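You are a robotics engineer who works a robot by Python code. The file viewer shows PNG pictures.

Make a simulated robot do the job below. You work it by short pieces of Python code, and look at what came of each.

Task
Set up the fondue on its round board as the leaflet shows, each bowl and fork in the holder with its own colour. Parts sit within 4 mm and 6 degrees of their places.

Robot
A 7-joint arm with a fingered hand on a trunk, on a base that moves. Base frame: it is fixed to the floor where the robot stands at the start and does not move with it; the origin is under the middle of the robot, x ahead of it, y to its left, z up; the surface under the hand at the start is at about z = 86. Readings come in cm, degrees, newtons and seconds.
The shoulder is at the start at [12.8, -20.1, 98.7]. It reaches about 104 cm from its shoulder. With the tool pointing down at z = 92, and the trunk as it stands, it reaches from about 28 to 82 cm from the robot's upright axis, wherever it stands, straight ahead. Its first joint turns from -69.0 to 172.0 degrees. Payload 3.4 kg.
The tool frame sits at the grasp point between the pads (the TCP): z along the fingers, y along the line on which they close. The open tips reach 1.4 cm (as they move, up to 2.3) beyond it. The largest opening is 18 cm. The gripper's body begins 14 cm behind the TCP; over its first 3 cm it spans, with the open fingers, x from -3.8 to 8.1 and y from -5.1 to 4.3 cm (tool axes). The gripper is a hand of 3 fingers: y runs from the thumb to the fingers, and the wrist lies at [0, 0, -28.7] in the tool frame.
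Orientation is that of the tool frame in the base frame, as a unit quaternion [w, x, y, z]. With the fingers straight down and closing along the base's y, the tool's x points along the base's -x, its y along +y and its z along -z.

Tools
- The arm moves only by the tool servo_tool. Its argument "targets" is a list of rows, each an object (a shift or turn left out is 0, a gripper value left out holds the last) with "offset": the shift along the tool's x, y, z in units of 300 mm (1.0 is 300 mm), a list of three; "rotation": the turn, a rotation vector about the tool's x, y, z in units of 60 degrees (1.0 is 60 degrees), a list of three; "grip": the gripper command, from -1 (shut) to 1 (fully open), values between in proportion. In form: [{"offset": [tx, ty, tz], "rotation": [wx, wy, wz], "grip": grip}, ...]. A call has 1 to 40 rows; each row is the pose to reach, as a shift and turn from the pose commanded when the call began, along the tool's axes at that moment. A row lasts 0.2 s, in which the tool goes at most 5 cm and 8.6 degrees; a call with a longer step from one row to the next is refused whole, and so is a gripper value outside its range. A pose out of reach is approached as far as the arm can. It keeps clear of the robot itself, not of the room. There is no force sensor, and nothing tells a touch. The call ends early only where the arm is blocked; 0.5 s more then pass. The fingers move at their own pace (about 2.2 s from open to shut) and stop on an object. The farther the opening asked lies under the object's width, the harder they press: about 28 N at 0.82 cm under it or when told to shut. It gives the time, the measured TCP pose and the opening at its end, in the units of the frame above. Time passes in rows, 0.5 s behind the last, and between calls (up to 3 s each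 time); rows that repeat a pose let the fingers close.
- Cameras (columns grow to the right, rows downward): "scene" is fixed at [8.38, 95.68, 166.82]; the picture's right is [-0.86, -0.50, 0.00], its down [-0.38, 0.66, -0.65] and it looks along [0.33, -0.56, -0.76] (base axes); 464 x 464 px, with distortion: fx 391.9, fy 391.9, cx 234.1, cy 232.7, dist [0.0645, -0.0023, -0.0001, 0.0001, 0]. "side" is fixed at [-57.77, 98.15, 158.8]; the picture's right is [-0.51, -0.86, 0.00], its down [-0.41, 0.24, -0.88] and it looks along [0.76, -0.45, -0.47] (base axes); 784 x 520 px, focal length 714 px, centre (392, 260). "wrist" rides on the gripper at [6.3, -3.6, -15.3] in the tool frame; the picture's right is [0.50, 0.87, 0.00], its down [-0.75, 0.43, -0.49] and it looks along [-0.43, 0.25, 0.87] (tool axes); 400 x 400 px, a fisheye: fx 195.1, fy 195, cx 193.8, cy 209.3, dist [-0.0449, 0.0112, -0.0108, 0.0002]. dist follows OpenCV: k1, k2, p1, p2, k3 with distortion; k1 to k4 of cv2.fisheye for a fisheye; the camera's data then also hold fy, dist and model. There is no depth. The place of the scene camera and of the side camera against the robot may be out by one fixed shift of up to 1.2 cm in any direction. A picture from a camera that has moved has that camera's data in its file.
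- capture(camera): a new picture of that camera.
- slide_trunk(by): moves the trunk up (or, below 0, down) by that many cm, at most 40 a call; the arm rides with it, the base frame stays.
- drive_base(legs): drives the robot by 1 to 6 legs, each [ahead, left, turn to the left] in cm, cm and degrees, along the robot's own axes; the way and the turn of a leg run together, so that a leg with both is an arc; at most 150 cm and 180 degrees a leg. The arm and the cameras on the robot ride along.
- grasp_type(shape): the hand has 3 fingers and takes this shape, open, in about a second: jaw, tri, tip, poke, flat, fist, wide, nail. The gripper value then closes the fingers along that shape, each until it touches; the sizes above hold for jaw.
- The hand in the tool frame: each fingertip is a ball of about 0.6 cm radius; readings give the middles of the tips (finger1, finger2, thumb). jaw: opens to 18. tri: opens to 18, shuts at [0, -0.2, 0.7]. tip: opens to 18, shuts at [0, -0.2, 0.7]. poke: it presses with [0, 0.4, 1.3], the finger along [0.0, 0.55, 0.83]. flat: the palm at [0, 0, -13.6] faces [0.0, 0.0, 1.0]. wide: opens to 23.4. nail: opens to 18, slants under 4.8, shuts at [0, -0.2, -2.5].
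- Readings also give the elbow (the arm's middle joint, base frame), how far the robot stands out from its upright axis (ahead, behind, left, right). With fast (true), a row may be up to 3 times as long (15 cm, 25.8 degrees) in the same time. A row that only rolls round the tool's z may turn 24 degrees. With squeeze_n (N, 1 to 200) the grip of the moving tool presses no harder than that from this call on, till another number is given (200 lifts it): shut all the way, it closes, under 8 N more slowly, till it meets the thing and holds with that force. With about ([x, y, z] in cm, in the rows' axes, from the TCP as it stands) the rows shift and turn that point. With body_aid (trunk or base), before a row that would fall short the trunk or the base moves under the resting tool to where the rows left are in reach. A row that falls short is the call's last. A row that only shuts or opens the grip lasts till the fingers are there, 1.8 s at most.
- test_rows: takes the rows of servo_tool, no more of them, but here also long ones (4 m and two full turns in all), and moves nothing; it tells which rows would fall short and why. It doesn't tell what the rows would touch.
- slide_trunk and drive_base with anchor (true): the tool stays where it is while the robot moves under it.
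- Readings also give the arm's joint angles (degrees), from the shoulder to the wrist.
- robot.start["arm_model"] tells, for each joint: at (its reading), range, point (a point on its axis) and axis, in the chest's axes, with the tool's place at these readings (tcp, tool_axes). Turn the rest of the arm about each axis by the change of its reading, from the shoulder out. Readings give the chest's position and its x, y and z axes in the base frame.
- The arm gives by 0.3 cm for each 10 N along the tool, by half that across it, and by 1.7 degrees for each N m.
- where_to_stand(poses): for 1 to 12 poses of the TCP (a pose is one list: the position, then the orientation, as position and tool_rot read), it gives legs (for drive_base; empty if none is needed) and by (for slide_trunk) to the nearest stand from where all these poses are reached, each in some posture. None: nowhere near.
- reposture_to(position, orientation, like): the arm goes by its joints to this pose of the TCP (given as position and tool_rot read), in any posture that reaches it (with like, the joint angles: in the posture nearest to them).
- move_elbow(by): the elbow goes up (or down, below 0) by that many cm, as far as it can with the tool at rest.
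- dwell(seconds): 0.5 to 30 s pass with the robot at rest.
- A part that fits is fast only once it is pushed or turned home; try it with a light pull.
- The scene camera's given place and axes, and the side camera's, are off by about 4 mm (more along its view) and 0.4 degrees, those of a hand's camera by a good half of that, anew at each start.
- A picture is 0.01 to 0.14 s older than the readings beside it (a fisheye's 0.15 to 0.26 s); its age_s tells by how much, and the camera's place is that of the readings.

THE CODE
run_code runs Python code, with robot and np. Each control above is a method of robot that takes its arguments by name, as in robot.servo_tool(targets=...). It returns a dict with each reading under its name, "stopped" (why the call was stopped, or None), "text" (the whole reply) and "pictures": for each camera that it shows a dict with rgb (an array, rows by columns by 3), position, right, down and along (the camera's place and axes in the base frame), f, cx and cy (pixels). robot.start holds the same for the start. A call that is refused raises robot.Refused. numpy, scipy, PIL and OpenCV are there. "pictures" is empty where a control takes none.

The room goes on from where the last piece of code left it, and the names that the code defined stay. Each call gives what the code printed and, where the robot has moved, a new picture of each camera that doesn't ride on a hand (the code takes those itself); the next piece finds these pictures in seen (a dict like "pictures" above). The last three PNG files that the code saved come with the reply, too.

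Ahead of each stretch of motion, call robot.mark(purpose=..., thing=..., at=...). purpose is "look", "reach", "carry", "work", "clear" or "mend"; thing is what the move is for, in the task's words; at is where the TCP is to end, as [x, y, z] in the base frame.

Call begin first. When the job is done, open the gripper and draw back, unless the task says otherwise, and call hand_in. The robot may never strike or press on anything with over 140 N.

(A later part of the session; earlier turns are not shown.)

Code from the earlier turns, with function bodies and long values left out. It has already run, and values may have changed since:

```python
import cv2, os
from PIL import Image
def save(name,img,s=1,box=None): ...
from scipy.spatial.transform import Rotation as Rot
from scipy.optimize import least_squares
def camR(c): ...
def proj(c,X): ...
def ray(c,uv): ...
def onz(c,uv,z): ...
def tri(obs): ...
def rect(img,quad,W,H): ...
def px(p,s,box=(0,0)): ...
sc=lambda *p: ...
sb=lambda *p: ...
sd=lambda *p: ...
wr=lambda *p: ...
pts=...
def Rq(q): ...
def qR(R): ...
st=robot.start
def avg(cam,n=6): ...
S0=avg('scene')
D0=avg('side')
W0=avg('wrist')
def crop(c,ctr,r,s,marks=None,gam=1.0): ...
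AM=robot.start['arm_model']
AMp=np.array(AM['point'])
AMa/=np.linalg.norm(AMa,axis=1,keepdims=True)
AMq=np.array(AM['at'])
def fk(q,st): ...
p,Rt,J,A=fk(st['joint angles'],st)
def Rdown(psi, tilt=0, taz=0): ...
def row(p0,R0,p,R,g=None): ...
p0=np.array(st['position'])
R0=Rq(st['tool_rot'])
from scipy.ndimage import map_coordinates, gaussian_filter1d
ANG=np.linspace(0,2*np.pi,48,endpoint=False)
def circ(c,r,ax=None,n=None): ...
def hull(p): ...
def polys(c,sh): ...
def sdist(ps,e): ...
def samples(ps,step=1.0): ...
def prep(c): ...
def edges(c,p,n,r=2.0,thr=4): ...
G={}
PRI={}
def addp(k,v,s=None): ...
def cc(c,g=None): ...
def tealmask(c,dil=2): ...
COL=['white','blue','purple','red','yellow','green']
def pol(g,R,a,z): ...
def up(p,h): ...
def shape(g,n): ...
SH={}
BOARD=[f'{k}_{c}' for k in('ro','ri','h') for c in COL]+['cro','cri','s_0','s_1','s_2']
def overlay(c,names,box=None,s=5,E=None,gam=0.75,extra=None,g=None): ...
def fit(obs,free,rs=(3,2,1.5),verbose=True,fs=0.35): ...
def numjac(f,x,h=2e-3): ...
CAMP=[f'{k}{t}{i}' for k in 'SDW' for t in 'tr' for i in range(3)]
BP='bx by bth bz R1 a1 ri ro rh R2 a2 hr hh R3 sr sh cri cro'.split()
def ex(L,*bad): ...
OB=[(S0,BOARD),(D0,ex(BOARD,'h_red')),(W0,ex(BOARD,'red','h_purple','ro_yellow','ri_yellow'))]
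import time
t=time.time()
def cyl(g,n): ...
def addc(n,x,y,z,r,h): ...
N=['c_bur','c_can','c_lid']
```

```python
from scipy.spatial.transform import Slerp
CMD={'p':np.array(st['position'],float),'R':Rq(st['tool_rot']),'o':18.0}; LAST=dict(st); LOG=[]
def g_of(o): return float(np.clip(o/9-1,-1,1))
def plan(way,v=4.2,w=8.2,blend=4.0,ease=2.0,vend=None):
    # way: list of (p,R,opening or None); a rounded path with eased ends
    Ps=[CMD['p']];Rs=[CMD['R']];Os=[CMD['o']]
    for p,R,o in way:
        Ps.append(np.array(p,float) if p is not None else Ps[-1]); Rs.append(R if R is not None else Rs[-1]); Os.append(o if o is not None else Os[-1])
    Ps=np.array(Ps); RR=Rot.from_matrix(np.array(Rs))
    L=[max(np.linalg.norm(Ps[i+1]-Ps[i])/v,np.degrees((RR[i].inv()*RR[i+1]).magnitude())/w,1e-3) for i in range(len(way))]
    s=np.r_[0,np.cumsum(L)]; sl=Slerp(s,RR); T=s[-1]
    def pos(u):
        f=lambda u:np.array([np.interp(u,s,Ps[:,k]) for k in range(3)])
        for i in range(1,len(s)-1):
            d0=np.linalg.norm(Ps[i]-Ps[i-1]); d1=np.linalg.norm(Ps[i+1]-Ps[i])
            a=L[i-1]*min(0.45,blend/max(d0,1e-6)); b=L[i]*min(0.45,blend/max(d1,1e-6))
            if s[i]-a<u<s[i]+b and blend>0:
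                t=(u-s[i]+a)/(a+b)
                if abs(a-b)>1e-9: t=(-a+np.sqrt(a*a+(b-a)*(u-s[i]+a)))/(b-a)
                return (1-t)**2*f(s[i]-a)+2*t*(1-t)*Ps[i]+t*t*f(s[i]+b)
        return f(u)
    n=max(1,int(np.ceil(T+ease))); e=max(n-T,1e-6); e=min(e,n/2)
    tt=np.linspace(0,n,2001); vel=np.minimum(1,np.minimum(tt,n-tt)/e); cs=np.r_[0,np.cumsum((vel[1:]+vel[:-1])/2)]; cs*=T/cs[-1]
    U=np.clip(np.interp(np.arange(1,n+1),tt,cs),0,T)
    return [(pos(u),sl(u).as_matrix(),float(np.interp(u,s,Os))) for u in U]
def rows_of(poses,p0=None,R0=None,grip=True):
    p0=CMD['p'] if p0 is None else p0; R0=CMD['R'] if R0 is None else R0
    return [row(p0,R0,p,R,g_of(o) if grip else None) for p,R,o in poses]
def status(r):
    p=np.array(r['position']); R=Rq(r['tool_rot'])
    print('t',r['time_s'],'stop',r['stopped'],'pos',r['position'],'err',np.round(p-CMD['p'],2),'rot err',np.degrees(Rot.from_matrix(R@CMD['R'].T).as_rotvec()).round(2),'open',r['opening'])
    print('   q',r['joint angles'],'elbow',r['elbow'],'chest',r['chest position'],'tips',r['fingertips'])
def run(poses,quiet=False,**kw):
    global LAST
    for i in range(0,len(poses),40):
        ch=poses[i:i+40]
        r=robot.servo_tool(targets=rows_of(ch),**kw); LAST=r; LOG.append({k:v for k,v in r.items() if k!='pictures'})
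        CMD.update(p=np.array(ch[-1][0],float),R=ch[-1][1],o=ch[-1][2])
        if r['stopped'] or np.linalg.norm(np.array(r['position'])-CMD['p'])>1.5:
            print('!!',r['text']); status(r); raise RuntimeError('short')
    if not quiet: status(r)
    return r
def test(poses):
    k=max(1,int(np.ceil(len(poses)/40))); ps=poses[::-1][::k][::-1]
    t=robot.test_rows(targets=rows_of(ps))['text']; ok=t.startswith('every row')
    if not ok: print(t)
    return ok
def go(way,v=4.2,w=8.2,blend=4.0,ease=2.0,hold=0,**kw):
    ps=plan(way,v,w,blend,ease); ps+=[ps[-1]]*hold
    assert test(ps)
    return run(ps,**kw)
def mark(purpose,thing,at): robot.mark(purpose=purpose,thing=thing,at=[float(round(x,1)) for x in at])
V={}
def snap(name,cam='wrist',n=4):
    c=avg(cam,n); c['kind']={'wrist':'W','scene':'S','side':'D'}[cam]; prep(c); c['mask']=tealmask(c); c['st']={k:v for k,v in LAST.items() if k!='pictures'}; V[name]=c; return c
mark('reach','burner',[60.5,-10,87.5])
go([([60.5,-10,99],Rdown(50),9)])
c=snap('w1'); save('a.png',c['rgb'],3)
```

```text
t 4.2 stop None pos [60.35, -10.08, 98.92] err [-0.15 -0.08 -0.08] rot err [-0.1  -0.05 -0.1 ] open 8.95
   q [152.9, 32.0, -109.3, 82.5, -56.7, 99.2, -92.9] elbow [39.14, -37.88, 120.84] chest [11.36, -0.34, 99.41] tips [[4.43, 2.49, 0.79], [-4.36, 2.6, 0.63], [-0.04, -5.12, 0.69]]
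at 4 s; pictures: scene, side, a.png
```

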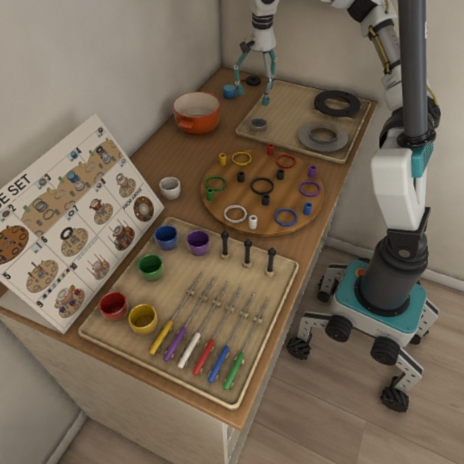

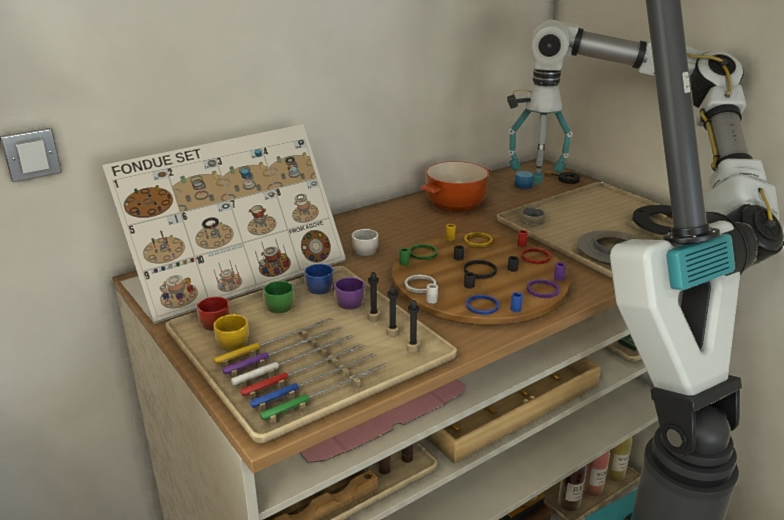

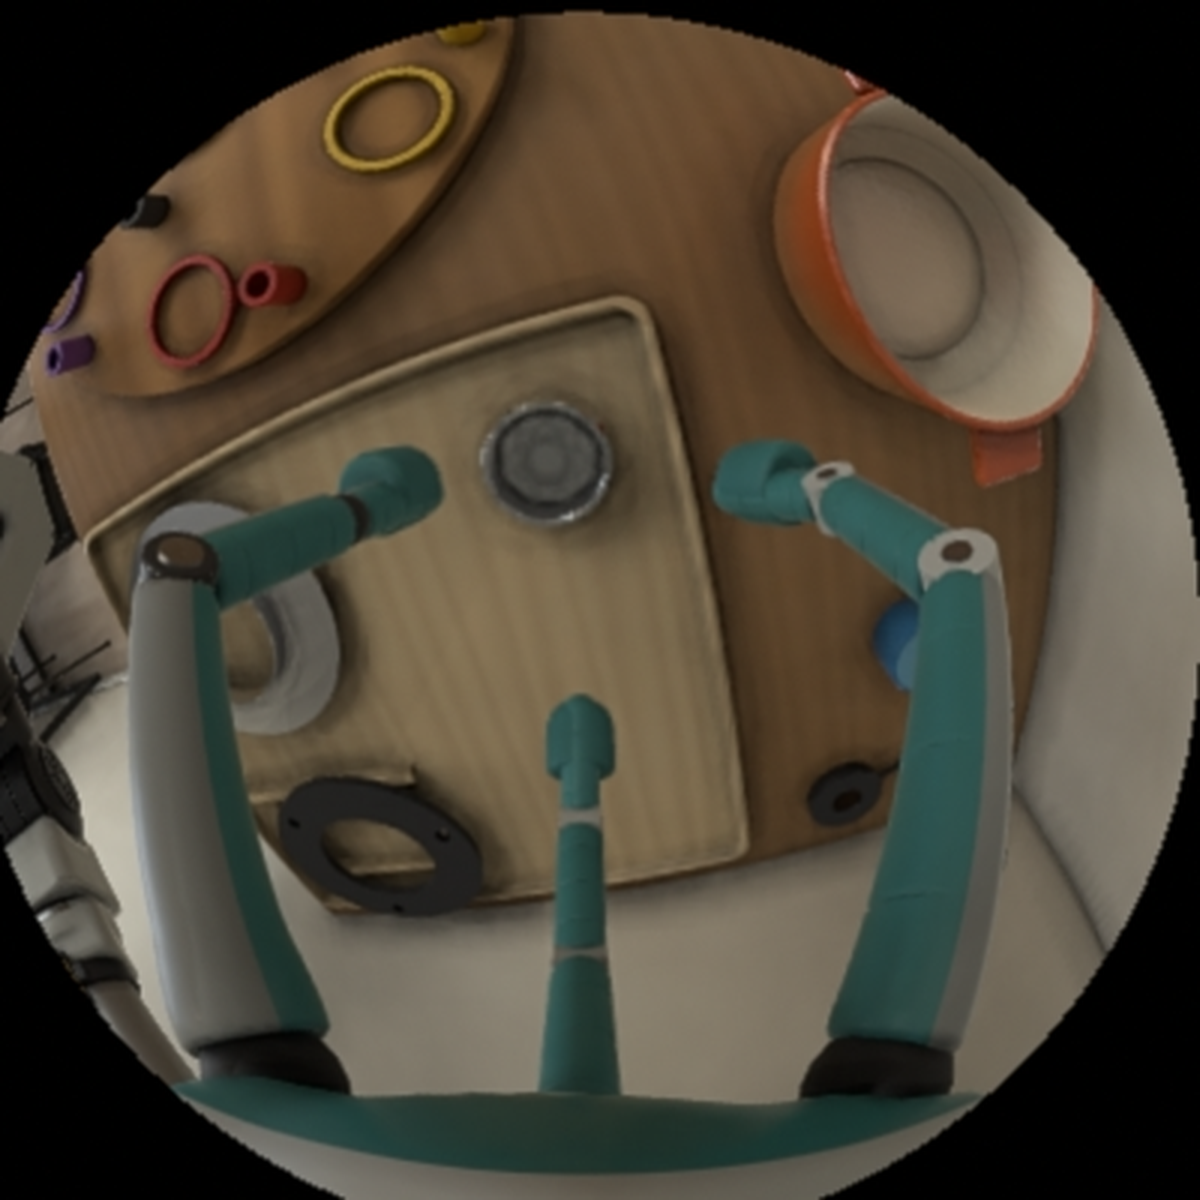

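```python
S1=snap('s1','scene',6); D1=snap('d1','side',6); W1=V['w1']
def addmask(c,poly):
    m=np.zeros(c['mask'].shape,np.uint8); cv2.fillPoly(m,[np.int32(np.array(poly))],1); c['mask']=c['mask']|(m>0)
def fingermask(c):
    # finger links and rim of the fisheye picture
    m=np.zeros((400,400),np.uint8)
    for poly in ([[38,178],[74,175],[78,250],[112,335],[120,365],[60,365],[36,250]],[[304,176],[336,174],[342,250],[325,365],[265,365],[275,330],[300,250]],[[184,290],[204,290],[210,365],[177,365]],[[0,358],[400,358],[400,400],[0,400]]):
        cv2.fillPoly(m,[np.int32(poly)],1)
    yy,xx=np.mgrid[:400,:400]; m|=(np.hypot(xx-193.8,yy-209.3)>201).astype(np.uint8)
    c['mask']=tealmask(c,3)|(m>0)
fingermask(W0); fingermask(W1)
for k in CAMP: G[k]=0.0
for k in 'SD': G[k+'t0']=-0.6; G[k+'t1']=0.6; G[k+'t2']=0.5
G.update(bx=44.1,by=17.3,bz=87.9)
WT=0.2
def fit(obs,free,rs=(3,2,1.5),verbose=True,fs=0.4,extra=None):
    for r in rs:
        E=[]
        for c,names in obs:
            c2=cc(c)
            for n in names:
                p,nn=samples(polys(c2,shape(G,n))); e=edges(c,p,nn,r)
                if len(e)>3: E.append((c,n,e))
        def res(x):
            g=dict(G); g.update(zip(free,x)); C={id(c):cc(c,g) for c,_ in obs}; Sx={}
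            out=[]
            for c,n,e in E:
                if n not in Sx: Sx[n]=shape(g,n)
                d=sdist(polys(C[id(c)],Sx[n]),e)/fs
                out.append(np.sign(d)*np.sqrt(np.log1p(d*d))*WT*2)
            out.append([(g[k]-PRI[k][0])/PRI[k][1] for k in free if k in PRI])
            out.append([(g[f'St{i}']-g[f'Dt{i}'])/0.5 for i in range(3)])
            if extra: out.append(extra(g))
            return np.concatenate(out)
        x0=np.array([G[k] for k in free])
        s=least_squares(lambda d:res(x0+d),np.zeros(len(free)),jac=lambda d:numjac(lambda d:res(x0+d),d),max_nfev=7)
        G.update(zip(free,x0+s.x))
    if verbose:
        sd=np.sqrt(np.diag(np.linalg.pinv(s.jac.T@s.jac)))
        print('; '.join(f'{k} {G[k]:.2f}±{d:.2f}' for k,d in zip(free,sd)))
        print('med px',[round(float(np.median(np.abs(np.concatenate([sdist(polys(cc(c),shape(G,n)),e) for c_,n,e in E if c_ is c]or[[9]])))),2) for c,_ in obs])
    return E
print(onz(W1,wr(547,463),88.3),onz(W1,wr(845,790),87))
addc('bur',60.3,-10,86.4,2.7,2.0); addc('can',79.8,-22.5,86,2.2,3.5); addc('lid',77,-37,86,2.6,1.0)
Image.fromarray(overlay(W1,N+BOARD,box=[0,0,400,320],s=4)).save('a.png');Image.fromarray(overlay(D1,N+BOARD,s=6)).save('b.png');Image.fromarray(overlay(S1,N+BOARD,s=7)).save('c.png')
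```

```text
[[59.02540337 -8.8550615  88.3       ]] [[ 75.57155053 -35.10926565  87.        ]]
at 4 s; pictures: a.png, b.png, c.png
```

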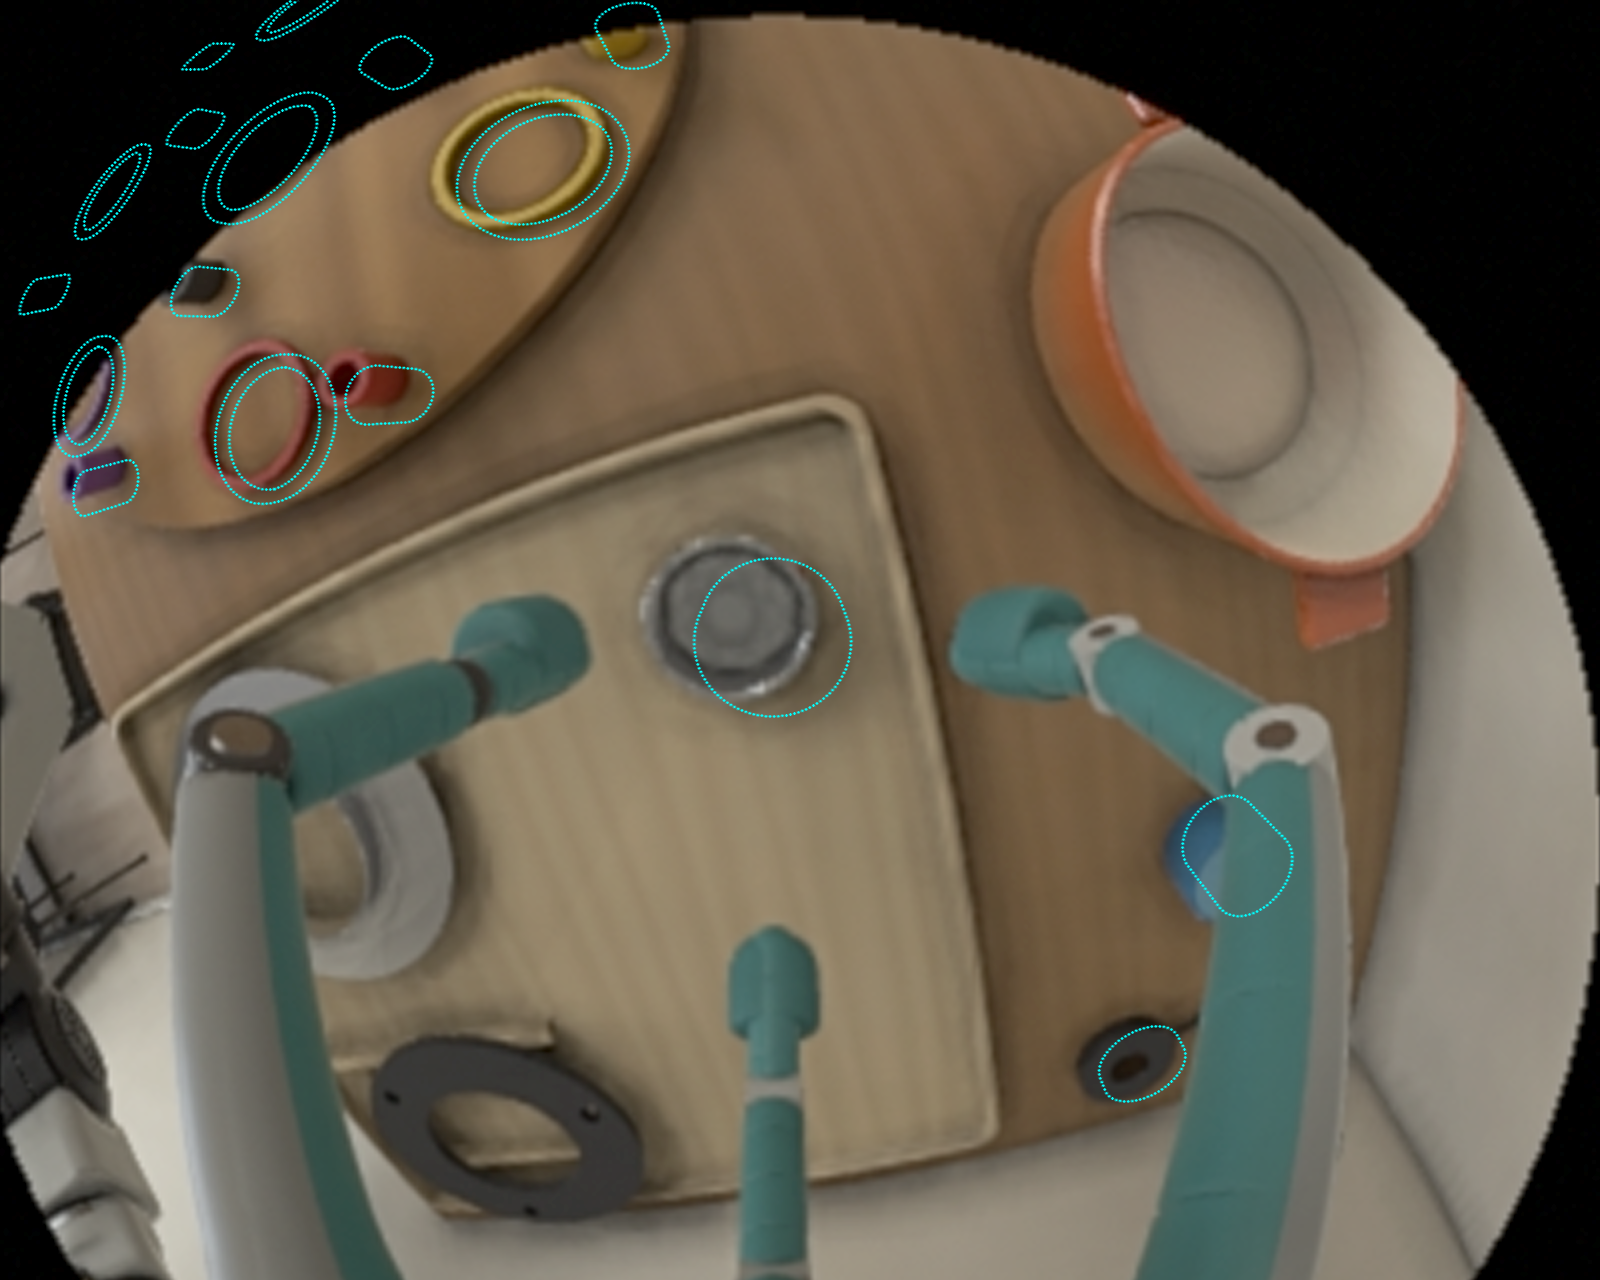

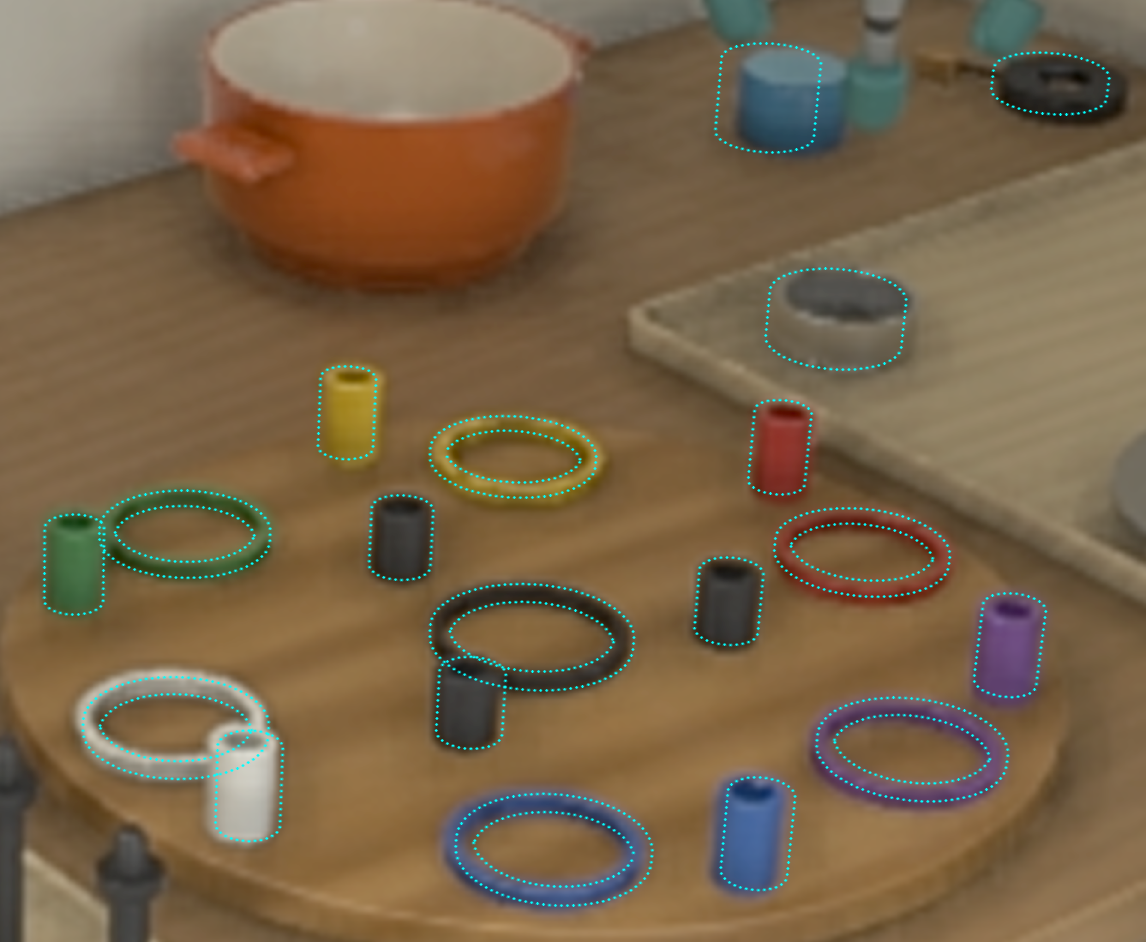

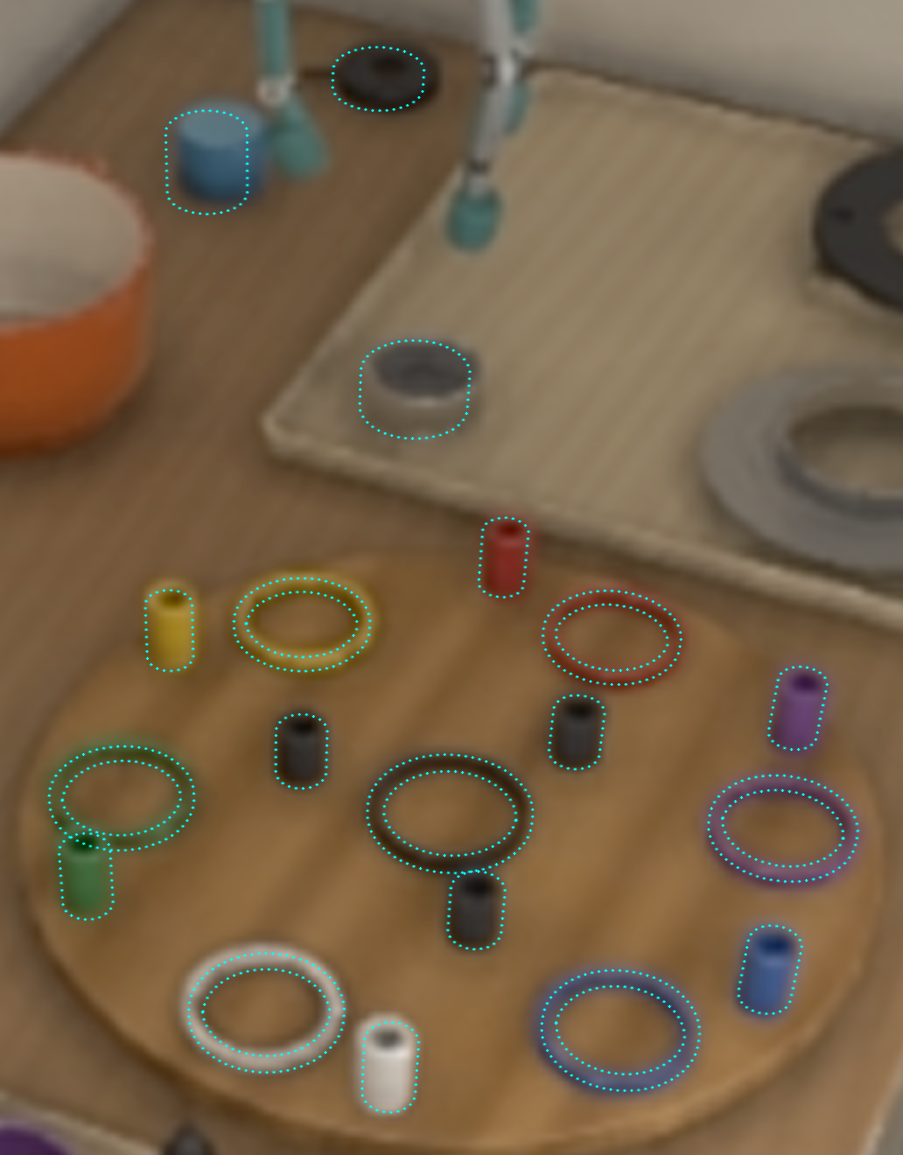

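```python
w4=lambda *p:px(p,4); d6=None
def ptfit(L,free,s=0.6,verbose=True):
    def res(x):
        g=dict(G); g.update(zip(free,x))
        out=[(proj(cc(c,g),f(g))[0]-uv)/s for c,f,uv in L]
        out.append([(g[k]-PRI[k][0])/PRI[k][1] for k in free if k in PRI]); out.append([(g[f'St{i}']-g[f'Dt{i}'])/0.5 for i in range(3)])
        return np.concatenate(out)
    r=least_squares(res,[G[k] for k in free],loss='soft_l1'); G.update(zip(free,r.x))
    if verbose:
        print('; '.join(f'{k} {G[k]:.2f}' for k in free)); print([tuple(np.round(proj(cc(c),f(G))[0]-uv,1).tolist()) for c,f,uv in L])
ringc=lambda c:(lambda g:pol(g,g['R1'],g['a1']+60*COL.index(c),g['bz']+0.2))
holdc=lambda c:(lambda g:pol(g,g['R2'],g['a2']+60*COL.index(c),g['bz']+g['hh']))
topc=lambda n:(lambda g:np.array([g[n+'x'],g[n+'y'],g[n+'z']+g[n+'h']]))
L=[]
for c in COL:
    for k,f in (('r',ringc),('h',holdc)):
        if k+c in pts:
            for cam,uv in zip((S0,D0,W0),pts[k+c]):
                if uv is not None: L.append((cam,f(c),uv))
L+=[(W1,ringc('yellow'),w4(521,158)),(W1,ringc('red'),w4(258,415)),(W1,holdc('red'),w4(344,379)),(W1,holdc('purple'),w4(72,479))]
L+=[(W1,topc('bur'),w4(730,617)),(S0,topc('bur'),px((654,440),7,(165,60))),(W0,topc('bur'),wr(89,616))]
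L+=[(W1,topc('lid'),w4(1129,1063)),(S0,topc('lid'),px((620,138),7,(165,60))),(D0,topc('lid'),px((485,130),8,(510,160)))]
ptfit(L,CAMP+['bx','by','bz','bth','R1','R2','burx','bury','burz','lidx','lidy','lidz'])
```

```text
St0 -0.18; St1 0.01; St2 -0.53; Sr0 0.03; Sr1 -0.14; Sr2 0.10; Dt0 -0.14; Dt1 -0.19; Dt2 -0.43; Dr0 -0.13; Dr1 0.17; Dr2 0.02; Wt0 -0.06; Wt1 0.07; Wt2 -0.00; Wr0 0.28; Wr1 -0.03; Wr2 -0.17; bx 43.75; by 17.79; bz 88.16; bth 5.15; R1 13.81; R2 15.74; burx 59.06; bury -8.87; burz 87.04; lidx 75.85; lidy -36.56; lidz 85.96
[(-0.2, -0.3), (-0.1, -0.1), (0.0, 0.1), (-0.1, 0.3), (0.2, 0.2), (-0.0, -0.0), (0.2, -0.1), (-0.1, -0.2), (-0.2, 0.1), (-0.1, 0.1), (0.0, 0.4), (0.4, -0.2), (-0.2, -0.4), (0.1, -0.6), (0.0, 0.1), (0.0, 0.3), (-0.2, -0.0), (-0.3, -0.7), (0.1, 0.7), (0.2, 0.2), (0.1, -0.7), (0.1, -0.2), (-0.4, -0.5), (-0.2, 0.5), (0.1, 0.6), (0.4, 0.3), (-0.6, 0.6), (-0.4, -0.3), (-0.9, 0.1), (0.8, 0.2), (0.5, -0.2), (0.0, 0.0), (0.2, -0.3), (0.6, 0.0), (-0.0, 0.1), (0.0, -0.2), (-0.2, 0.2)]
at 4 s; pictures: none, as the robot has not moved
```

```python
OB=[(S1,BOARD),(D1,BOARD),(W0,ex(BOARD,'red','h_purple','ro_yellow','ri_yellow')),(W1,['ro_yellow','ri_yellow','ro_red','ri_red','h_red','h_purple'])]
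E=fit(OB,CAMP+BP,rs=(1.5,1.2,1.0))
X=tri([(cc(S0),px((453,193),7,(165,60))),(cc(D1),np.array([524,174.]))]); print('can',X)
addc('can',X[0][0],X[0][1],86.2,2.1,X[0][2]-86.2)
G.update(burr=2.6,burh=2.1,burz=86.9,lidr=2.8)
E=fit([(S0,N),(D1,N),(W1,['c_bur','c_lid']),(W0,['c_can'])],[n+k for n in('bur','can','lid') for k in 'xyzrh'],rs=(2.5,1.5,1.2))
Image.fromarray(overlay(W1,N+BOARD,box=[0,0,400,320],s=4)).save('a.png');Image.fromarray(overlay(D1,N,s=12)).save('b.png');Image.fromarray(overlay(S0,N,s=12)).save('c.png')
print('counter edge at wall',onz(cc(W1),[w4(445,1216),w4(700,1198),w4(1000,1152),w4(1170,1112),w4(1355,1010),w4(1408,750),w4(1415,560)],86.2))
```

```text
St0 -0.43±0.35; St1 0.41±0.39; St2 0.81±0.33; Sr0 0.26±0.12; Sr1 -0.10±0.16; Sr2 0.28±0.14; Dt0 -0.56±0.39; Dt1 0.04±0.45; Dt2 0.86±0.29; Dr0 0.10±0.07; Dr1 0.25±0.13; Dr2 0.13±0.09; Wt0 0.19±0.12; Wt1 0.13±0.13; Wt2 -0.24±0.17; Wr0 0.26±0.11; Wr1 0.09±0.14; Wr2 0.13±0.15; bx 43.76±0.07; by 17.90±0.08; bth 5.42±0.24; bz 88.31±0.23; R1 13.83±0.05; a1 79.91±0.21; ri 2.61±0.02; ro 3.11±0.02; rh 0.62±0.03; R2 15.86±0.06; a2 103.03±0.21; hr 1.01±0.01; hh 2.88±0.04; R3 6.82±0.03; sr 1.06±0.02; sh 2.44±0.05; cri 2.90±0.03; cro 3.39±0.03
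med px [0.22, 0.18, 0.22, 0.22]
can (array([ 78.98945939, -22.65888334,  89.63747481]), [array([-0.1,  0.3]), array([ 0.2, -0.4])])
burx 59.12±0.02; bury -9.01±0.03; burz 86.83±0.08; burr 2.45±0.02; burh 2.51±0.11; canx 79.05±0.38; cany -22.73±0.40; canz 86.37±0.32; canr 2.45±0.08; canh 63.76±2.44; lidx 76.02±0.09; lidy -36.35±0.15; lidz 86.27±0.11; lidr 2.97±0.06; lidh 1.12±0.11
med px [0.27, 0.26, 0.21, 0.44]
counter edge at wall [[ 28.62376652 -47.35900659  86.2       ]
 [ 49.45984291 -44.8553305   86.2       ]
 [ 68.82511042 -43.755382    86.2       ]
 [ 80.49807695 -43.56300112  86.2       ]
 [ 94.47103103 -38.60471739  86.2       ]
 [ 92.78426102 -19.54298815  86.2       ]
 [ 91.8049596   -9.20846212  86.2       ]]
at 4 s; pictures: a.png
```

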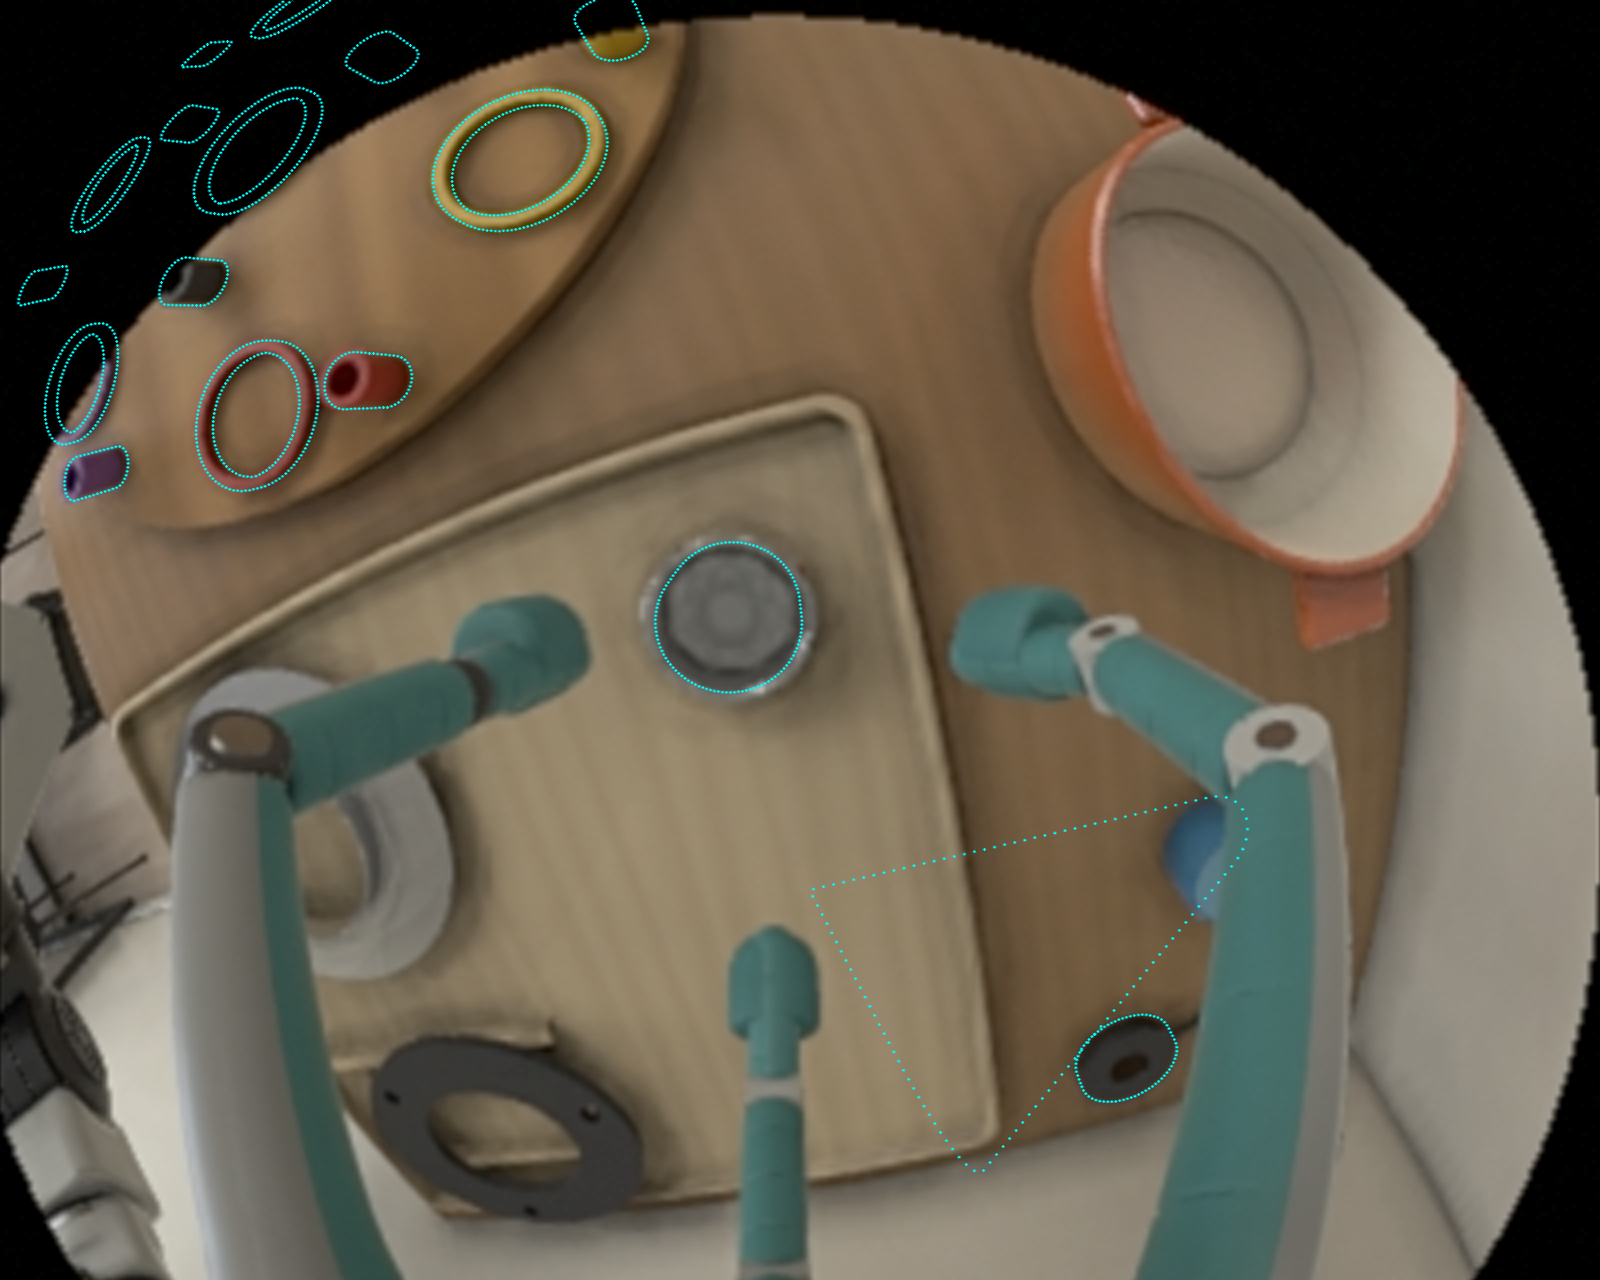

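```python
addc('can',79.0,-22.7,86.3,2.3,3.4)
_fit=fit
def fit(obs,free,rs=(3,2,1.5),verbose=True,fs=0.4,extra=None,damp=1.0):
    g0=dict(G)
    ex_=lambda g:np.r_[[(g[k]-g0[k])/(damp*(10 if k.endswith(('th','a1','a2','ang')) else 1)) for k in free if k not in PRI],extra(g) if extra else []]
    return _fit(obs,free,rs,verbose,fs,ex_)
E=fit([(S0,['c_can']),(D1,['c_can']),(W1,['c_can']),(W0,['c_can'])],['can'+k for k in 'xyzrh'],rs=(2,1.5,1.2))
def vline(obs):
    A=[];b=[]
    for c,uv in obs:
        c=cc(c); d=ray(c,uv)[0]; n=np.array([-d[1],d[0]]); n/=np.linalg.norm(n); A.append(n); b.append(n@c['position'][:2])
    return np.linalg.lstsq(np.array(A),np.array(b),rcond=None)[0]
print('room corner',vline([(S0,sc(663,100)),(W1,w4(1420,1160)),(D0,sb(640,30))]))
print('wheels',tri([(cc(S0),sc(895,1043)),(cc(W0),wr(535,335))]),tri([(cc(S0),sc(975,865)),(cc(W0),wr(405,277))]))
print('edge',onz(cc(S0),[sc(723,1283),sc(1100,390)],86.3))
print(robot.where_to_stand(poses=[[76,-36.4,87]+qR(Rdown(0,8,110)),[79,-22.7,88]+qR(Rdown(20)),[40,44,94]+qR(Rdown(50))]))
save('a.png',D1['rgb'],4,(480,0,784,280))
```

```text
canx 79.11±0.11; cany -22.78±0.13; canz 86.32±0.11; canr 2.44±0.07; canh 3.42±1.00
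med px [0.1, 0.14, 0.16, 0.73]
room corner [ 93.17996126 -39.93096766]
wheels (array([20.55088774, 18.22951501,  4.4011205 ]), [array([-0.5, -0.3]), array([ 0.2, -0.3])]) (array([ 20.89303649, -10.77469505,  12.22572058]), [array([-0., -0.]), array([0., 0.])])
edge [[ 17.05178054  77.31139208  86.3       ]
 [ 26.67015888 -27.72579409  86.3       ]]
{'stopped': None, 'text': 'legs: [[0.0, -15.0, 0.0], [0.0, 0.0, 90.0]]\nby: 10.0', 'legs': [[0.0, -15.0, 0.0], [0.0, 0.0, 90.0]], 'by': 10.0, 'pictures': {}}
at 4 s; pictures: scene, side, a.png
```

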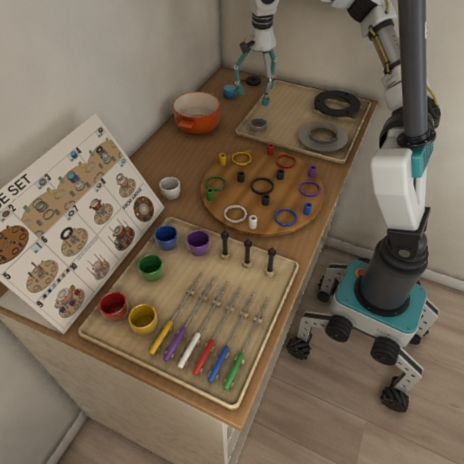

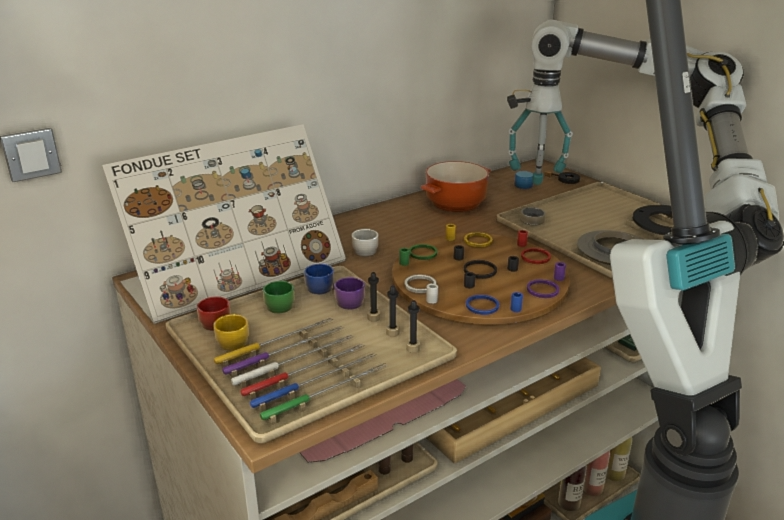

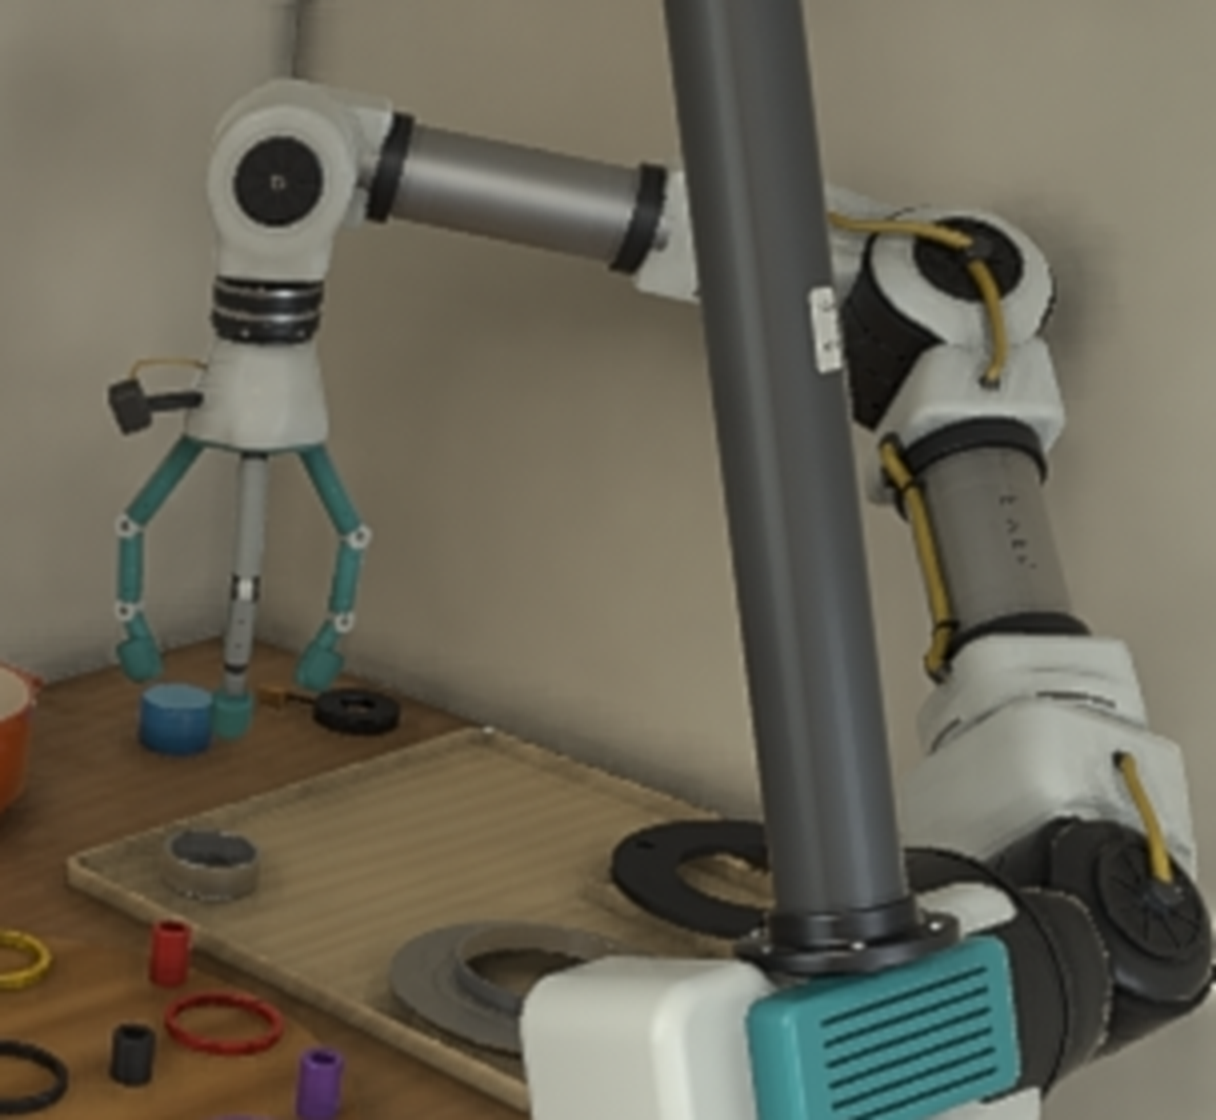

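```python
def reach(p,R,d=0,dx=0):
    # test as if the base stood d cm further along the counter
    p=np.array(p,float)-[-0.095*d+dx,d,0]
    return robot.test_rows(targets=[row(CMD['p'],CMD['R'],p,R)])['text'].split('\nfingertips')[0]
for d in (0,12,17,22):
    print('d',d)
    for n,p,R in (('can',[79.1,-22.8,88],Rdown(30)),('canup',[79.1,-22.8,96],Rdown(30)),('lid',[76,-36.4,87.5],Rdown(30,6,100)),('lidup',[75,-33,96],Rdown(30,6,100)),('pot',[78.5,0,93],Rdown(30)),('potup',[76,0,98],Rdown(30)),('leg',[40.4,44,98],Rdown(80)),('ring',[41,-33,89],Rdown(20))):
        print('  ',n,reach(p,R,d)[:330].replace('\n',' | '))
```

```text
d 0
   can every row is in reach
   canup every row is in reach
   lid every row is in reach
   lidup every row is in reach
   pot every row is in reach
   potup every row is in reach
   leg would fall short: row 1 (row 1: joint 2 at its end (1 is at the shoulder); short by 11.7 cm and 6.0 degrees; no clear posture reaches the last pose from here; it does with the base 0.0 cm ahead and 10.0 to the left; it does with the tool turned by [25.0, 17.0, 0.0] degrees about the base axes; with body_aid the robot looks for a
   ring every row is in reach
d 12
   can every row is in reach
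   canup every row is in reach
   lid every row is in reach
   lidup every row is in reach
   pot every row is in reach
   potup every row is in reach
   leg every row is in reach
   ring would fall short: row 1 (row 1: joint 1, 6 at its end (1 is at the shoulder); short by 4.8 cm and 3.0 degrees; another posture of the arm reaches the last pose; with body_aid the robot looks for a place from which the rows are in reach)
d 17
   can every row is in reach
   canup would fall short: row 1 (row 1: joint 3, 4 at its end (1 is at the shoulder); short by 1.2 cm and 1.0 degrees; another posture of the arm reaches the last pose; with body_aid the robot looks for a place from which the rows are in reach)
   lid every row is in reach
   lidup every row is in reach
   pot every row is in reach
   potup every row is in reach
   leg every row is in reach
   ring would fall short: row 1 (row 1: joint 1, 6 at its end (1 is at the shoulder); short by 8.2 cm and 5.0 degrees; another posture of the arm reaches the last pose; with body_aid the robot looks for a place from which the rows are in reach)
d 22
   can would fall short: row 1 (row 1: joint 4 at its end (1 is at the shoulder); short by 0.6 cm and 0.0 degrees; another posture of the arm reaches the last pose; with body_aid the robot looks for a place from which the rows are in reach)
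   canup would fall short: row 1 (row 1: joint 4 at its end (1 is at the shoulder); short by 4.1 cm and 2.0 degrees; no clear posture reaches the last pose from here; it does with the base 10.0 cm ahead and 0.0 to the left; it does with the tool turned by [-4.0, -14.0, 0.0] degrees about the base axes; with body_aid the robot looks for a
   lid would fall short: row 1 (row 1: joint 4 at its end (1 is at the shoulder); short by 2.4 cm and 1.0 degrees; the last pose is in reach with the trunk moved by -5.0 cm; with body_aid the robot looks for a place from which the rows are in reach)
   lidup would fall short: row 1 (row 1: joint 4 at its end (1 is at the shoulder); short by 2.3 cm and 1.0 degrees; the last pose is in reach with the trunk moved by -5.0 cm; with body_aid the robot looks for a place from which the rows are in reach)
   pot every row is in reach
   potup every row is in reach
   leg every row is in reach
   ring would fall short: row 1 (row 1: joint 1, 6 at its end (1 is at the shoulder); short by 11.6 cm and 7.0 degrees; another posture of the arm reaches the last pose; with body_aid the robot looks for a place from which the rows are in reach)
at 4 s; pictures: scene, side
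```

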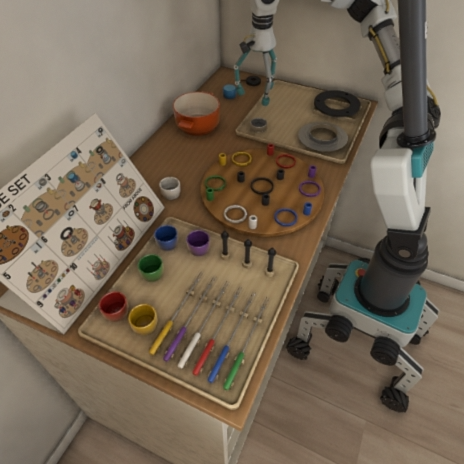

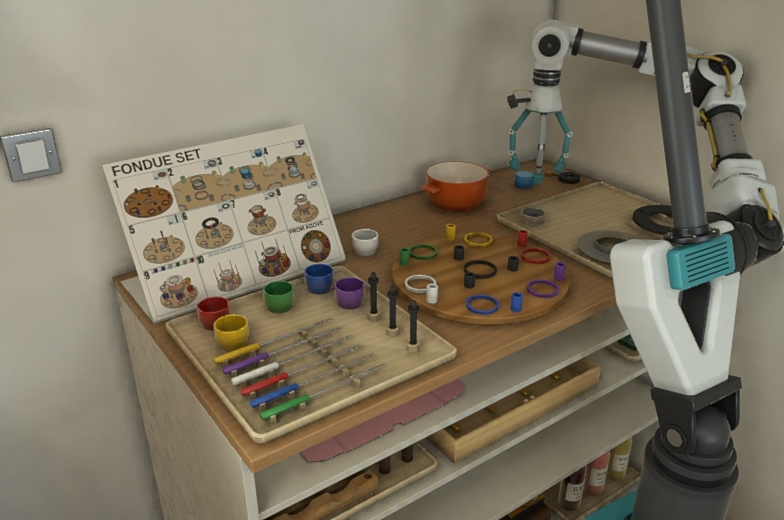

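```python
mark('reach','burner',[59.1,-9.0,87.5])
r=robot.drive_base(legs=[[-1.3,14,0]],anchor=True); LAST=r; print(r['text'])
c=snap('w2'); fingermask(c)
Image.fromarray(overlay(c,N+BOARD,box=[0,0,400,320],s=4)).save('a.png')
```

```text
time_s: 7.8
position: [60.51, -10.08, 98.93]
tool_rot: [0.0, 0.906, 0.422, -0.001]
opening: 8.95
shape: jaw
fingertips: [[4.43, 2.49, 0.79], [-4.36, 2.6, 0.63], [-0.04, -5.12, 0.69]]
joint angles: [154.1, 45.6, -111.7, 81.1, -63.1, 104.6, -106.9]
elbow: [33.53, -31.74, 117.71]
trunk travel left (down, up): [-10.1, 44.1]
robot x, y, heading: [-1.1, 14.06, 0.1]
stands out: [70.7, 26.3, 25.7, 54.1]
chest position: [10.11, 13.65, 99.5]
chest axes: [[0.9305, 0.0028, -0.3662], [-0.0013, 1.0, 0.0042], [0.3662, -0.0035, 0.9305]]
at 8 s; pictures: scene, side, a.png
```

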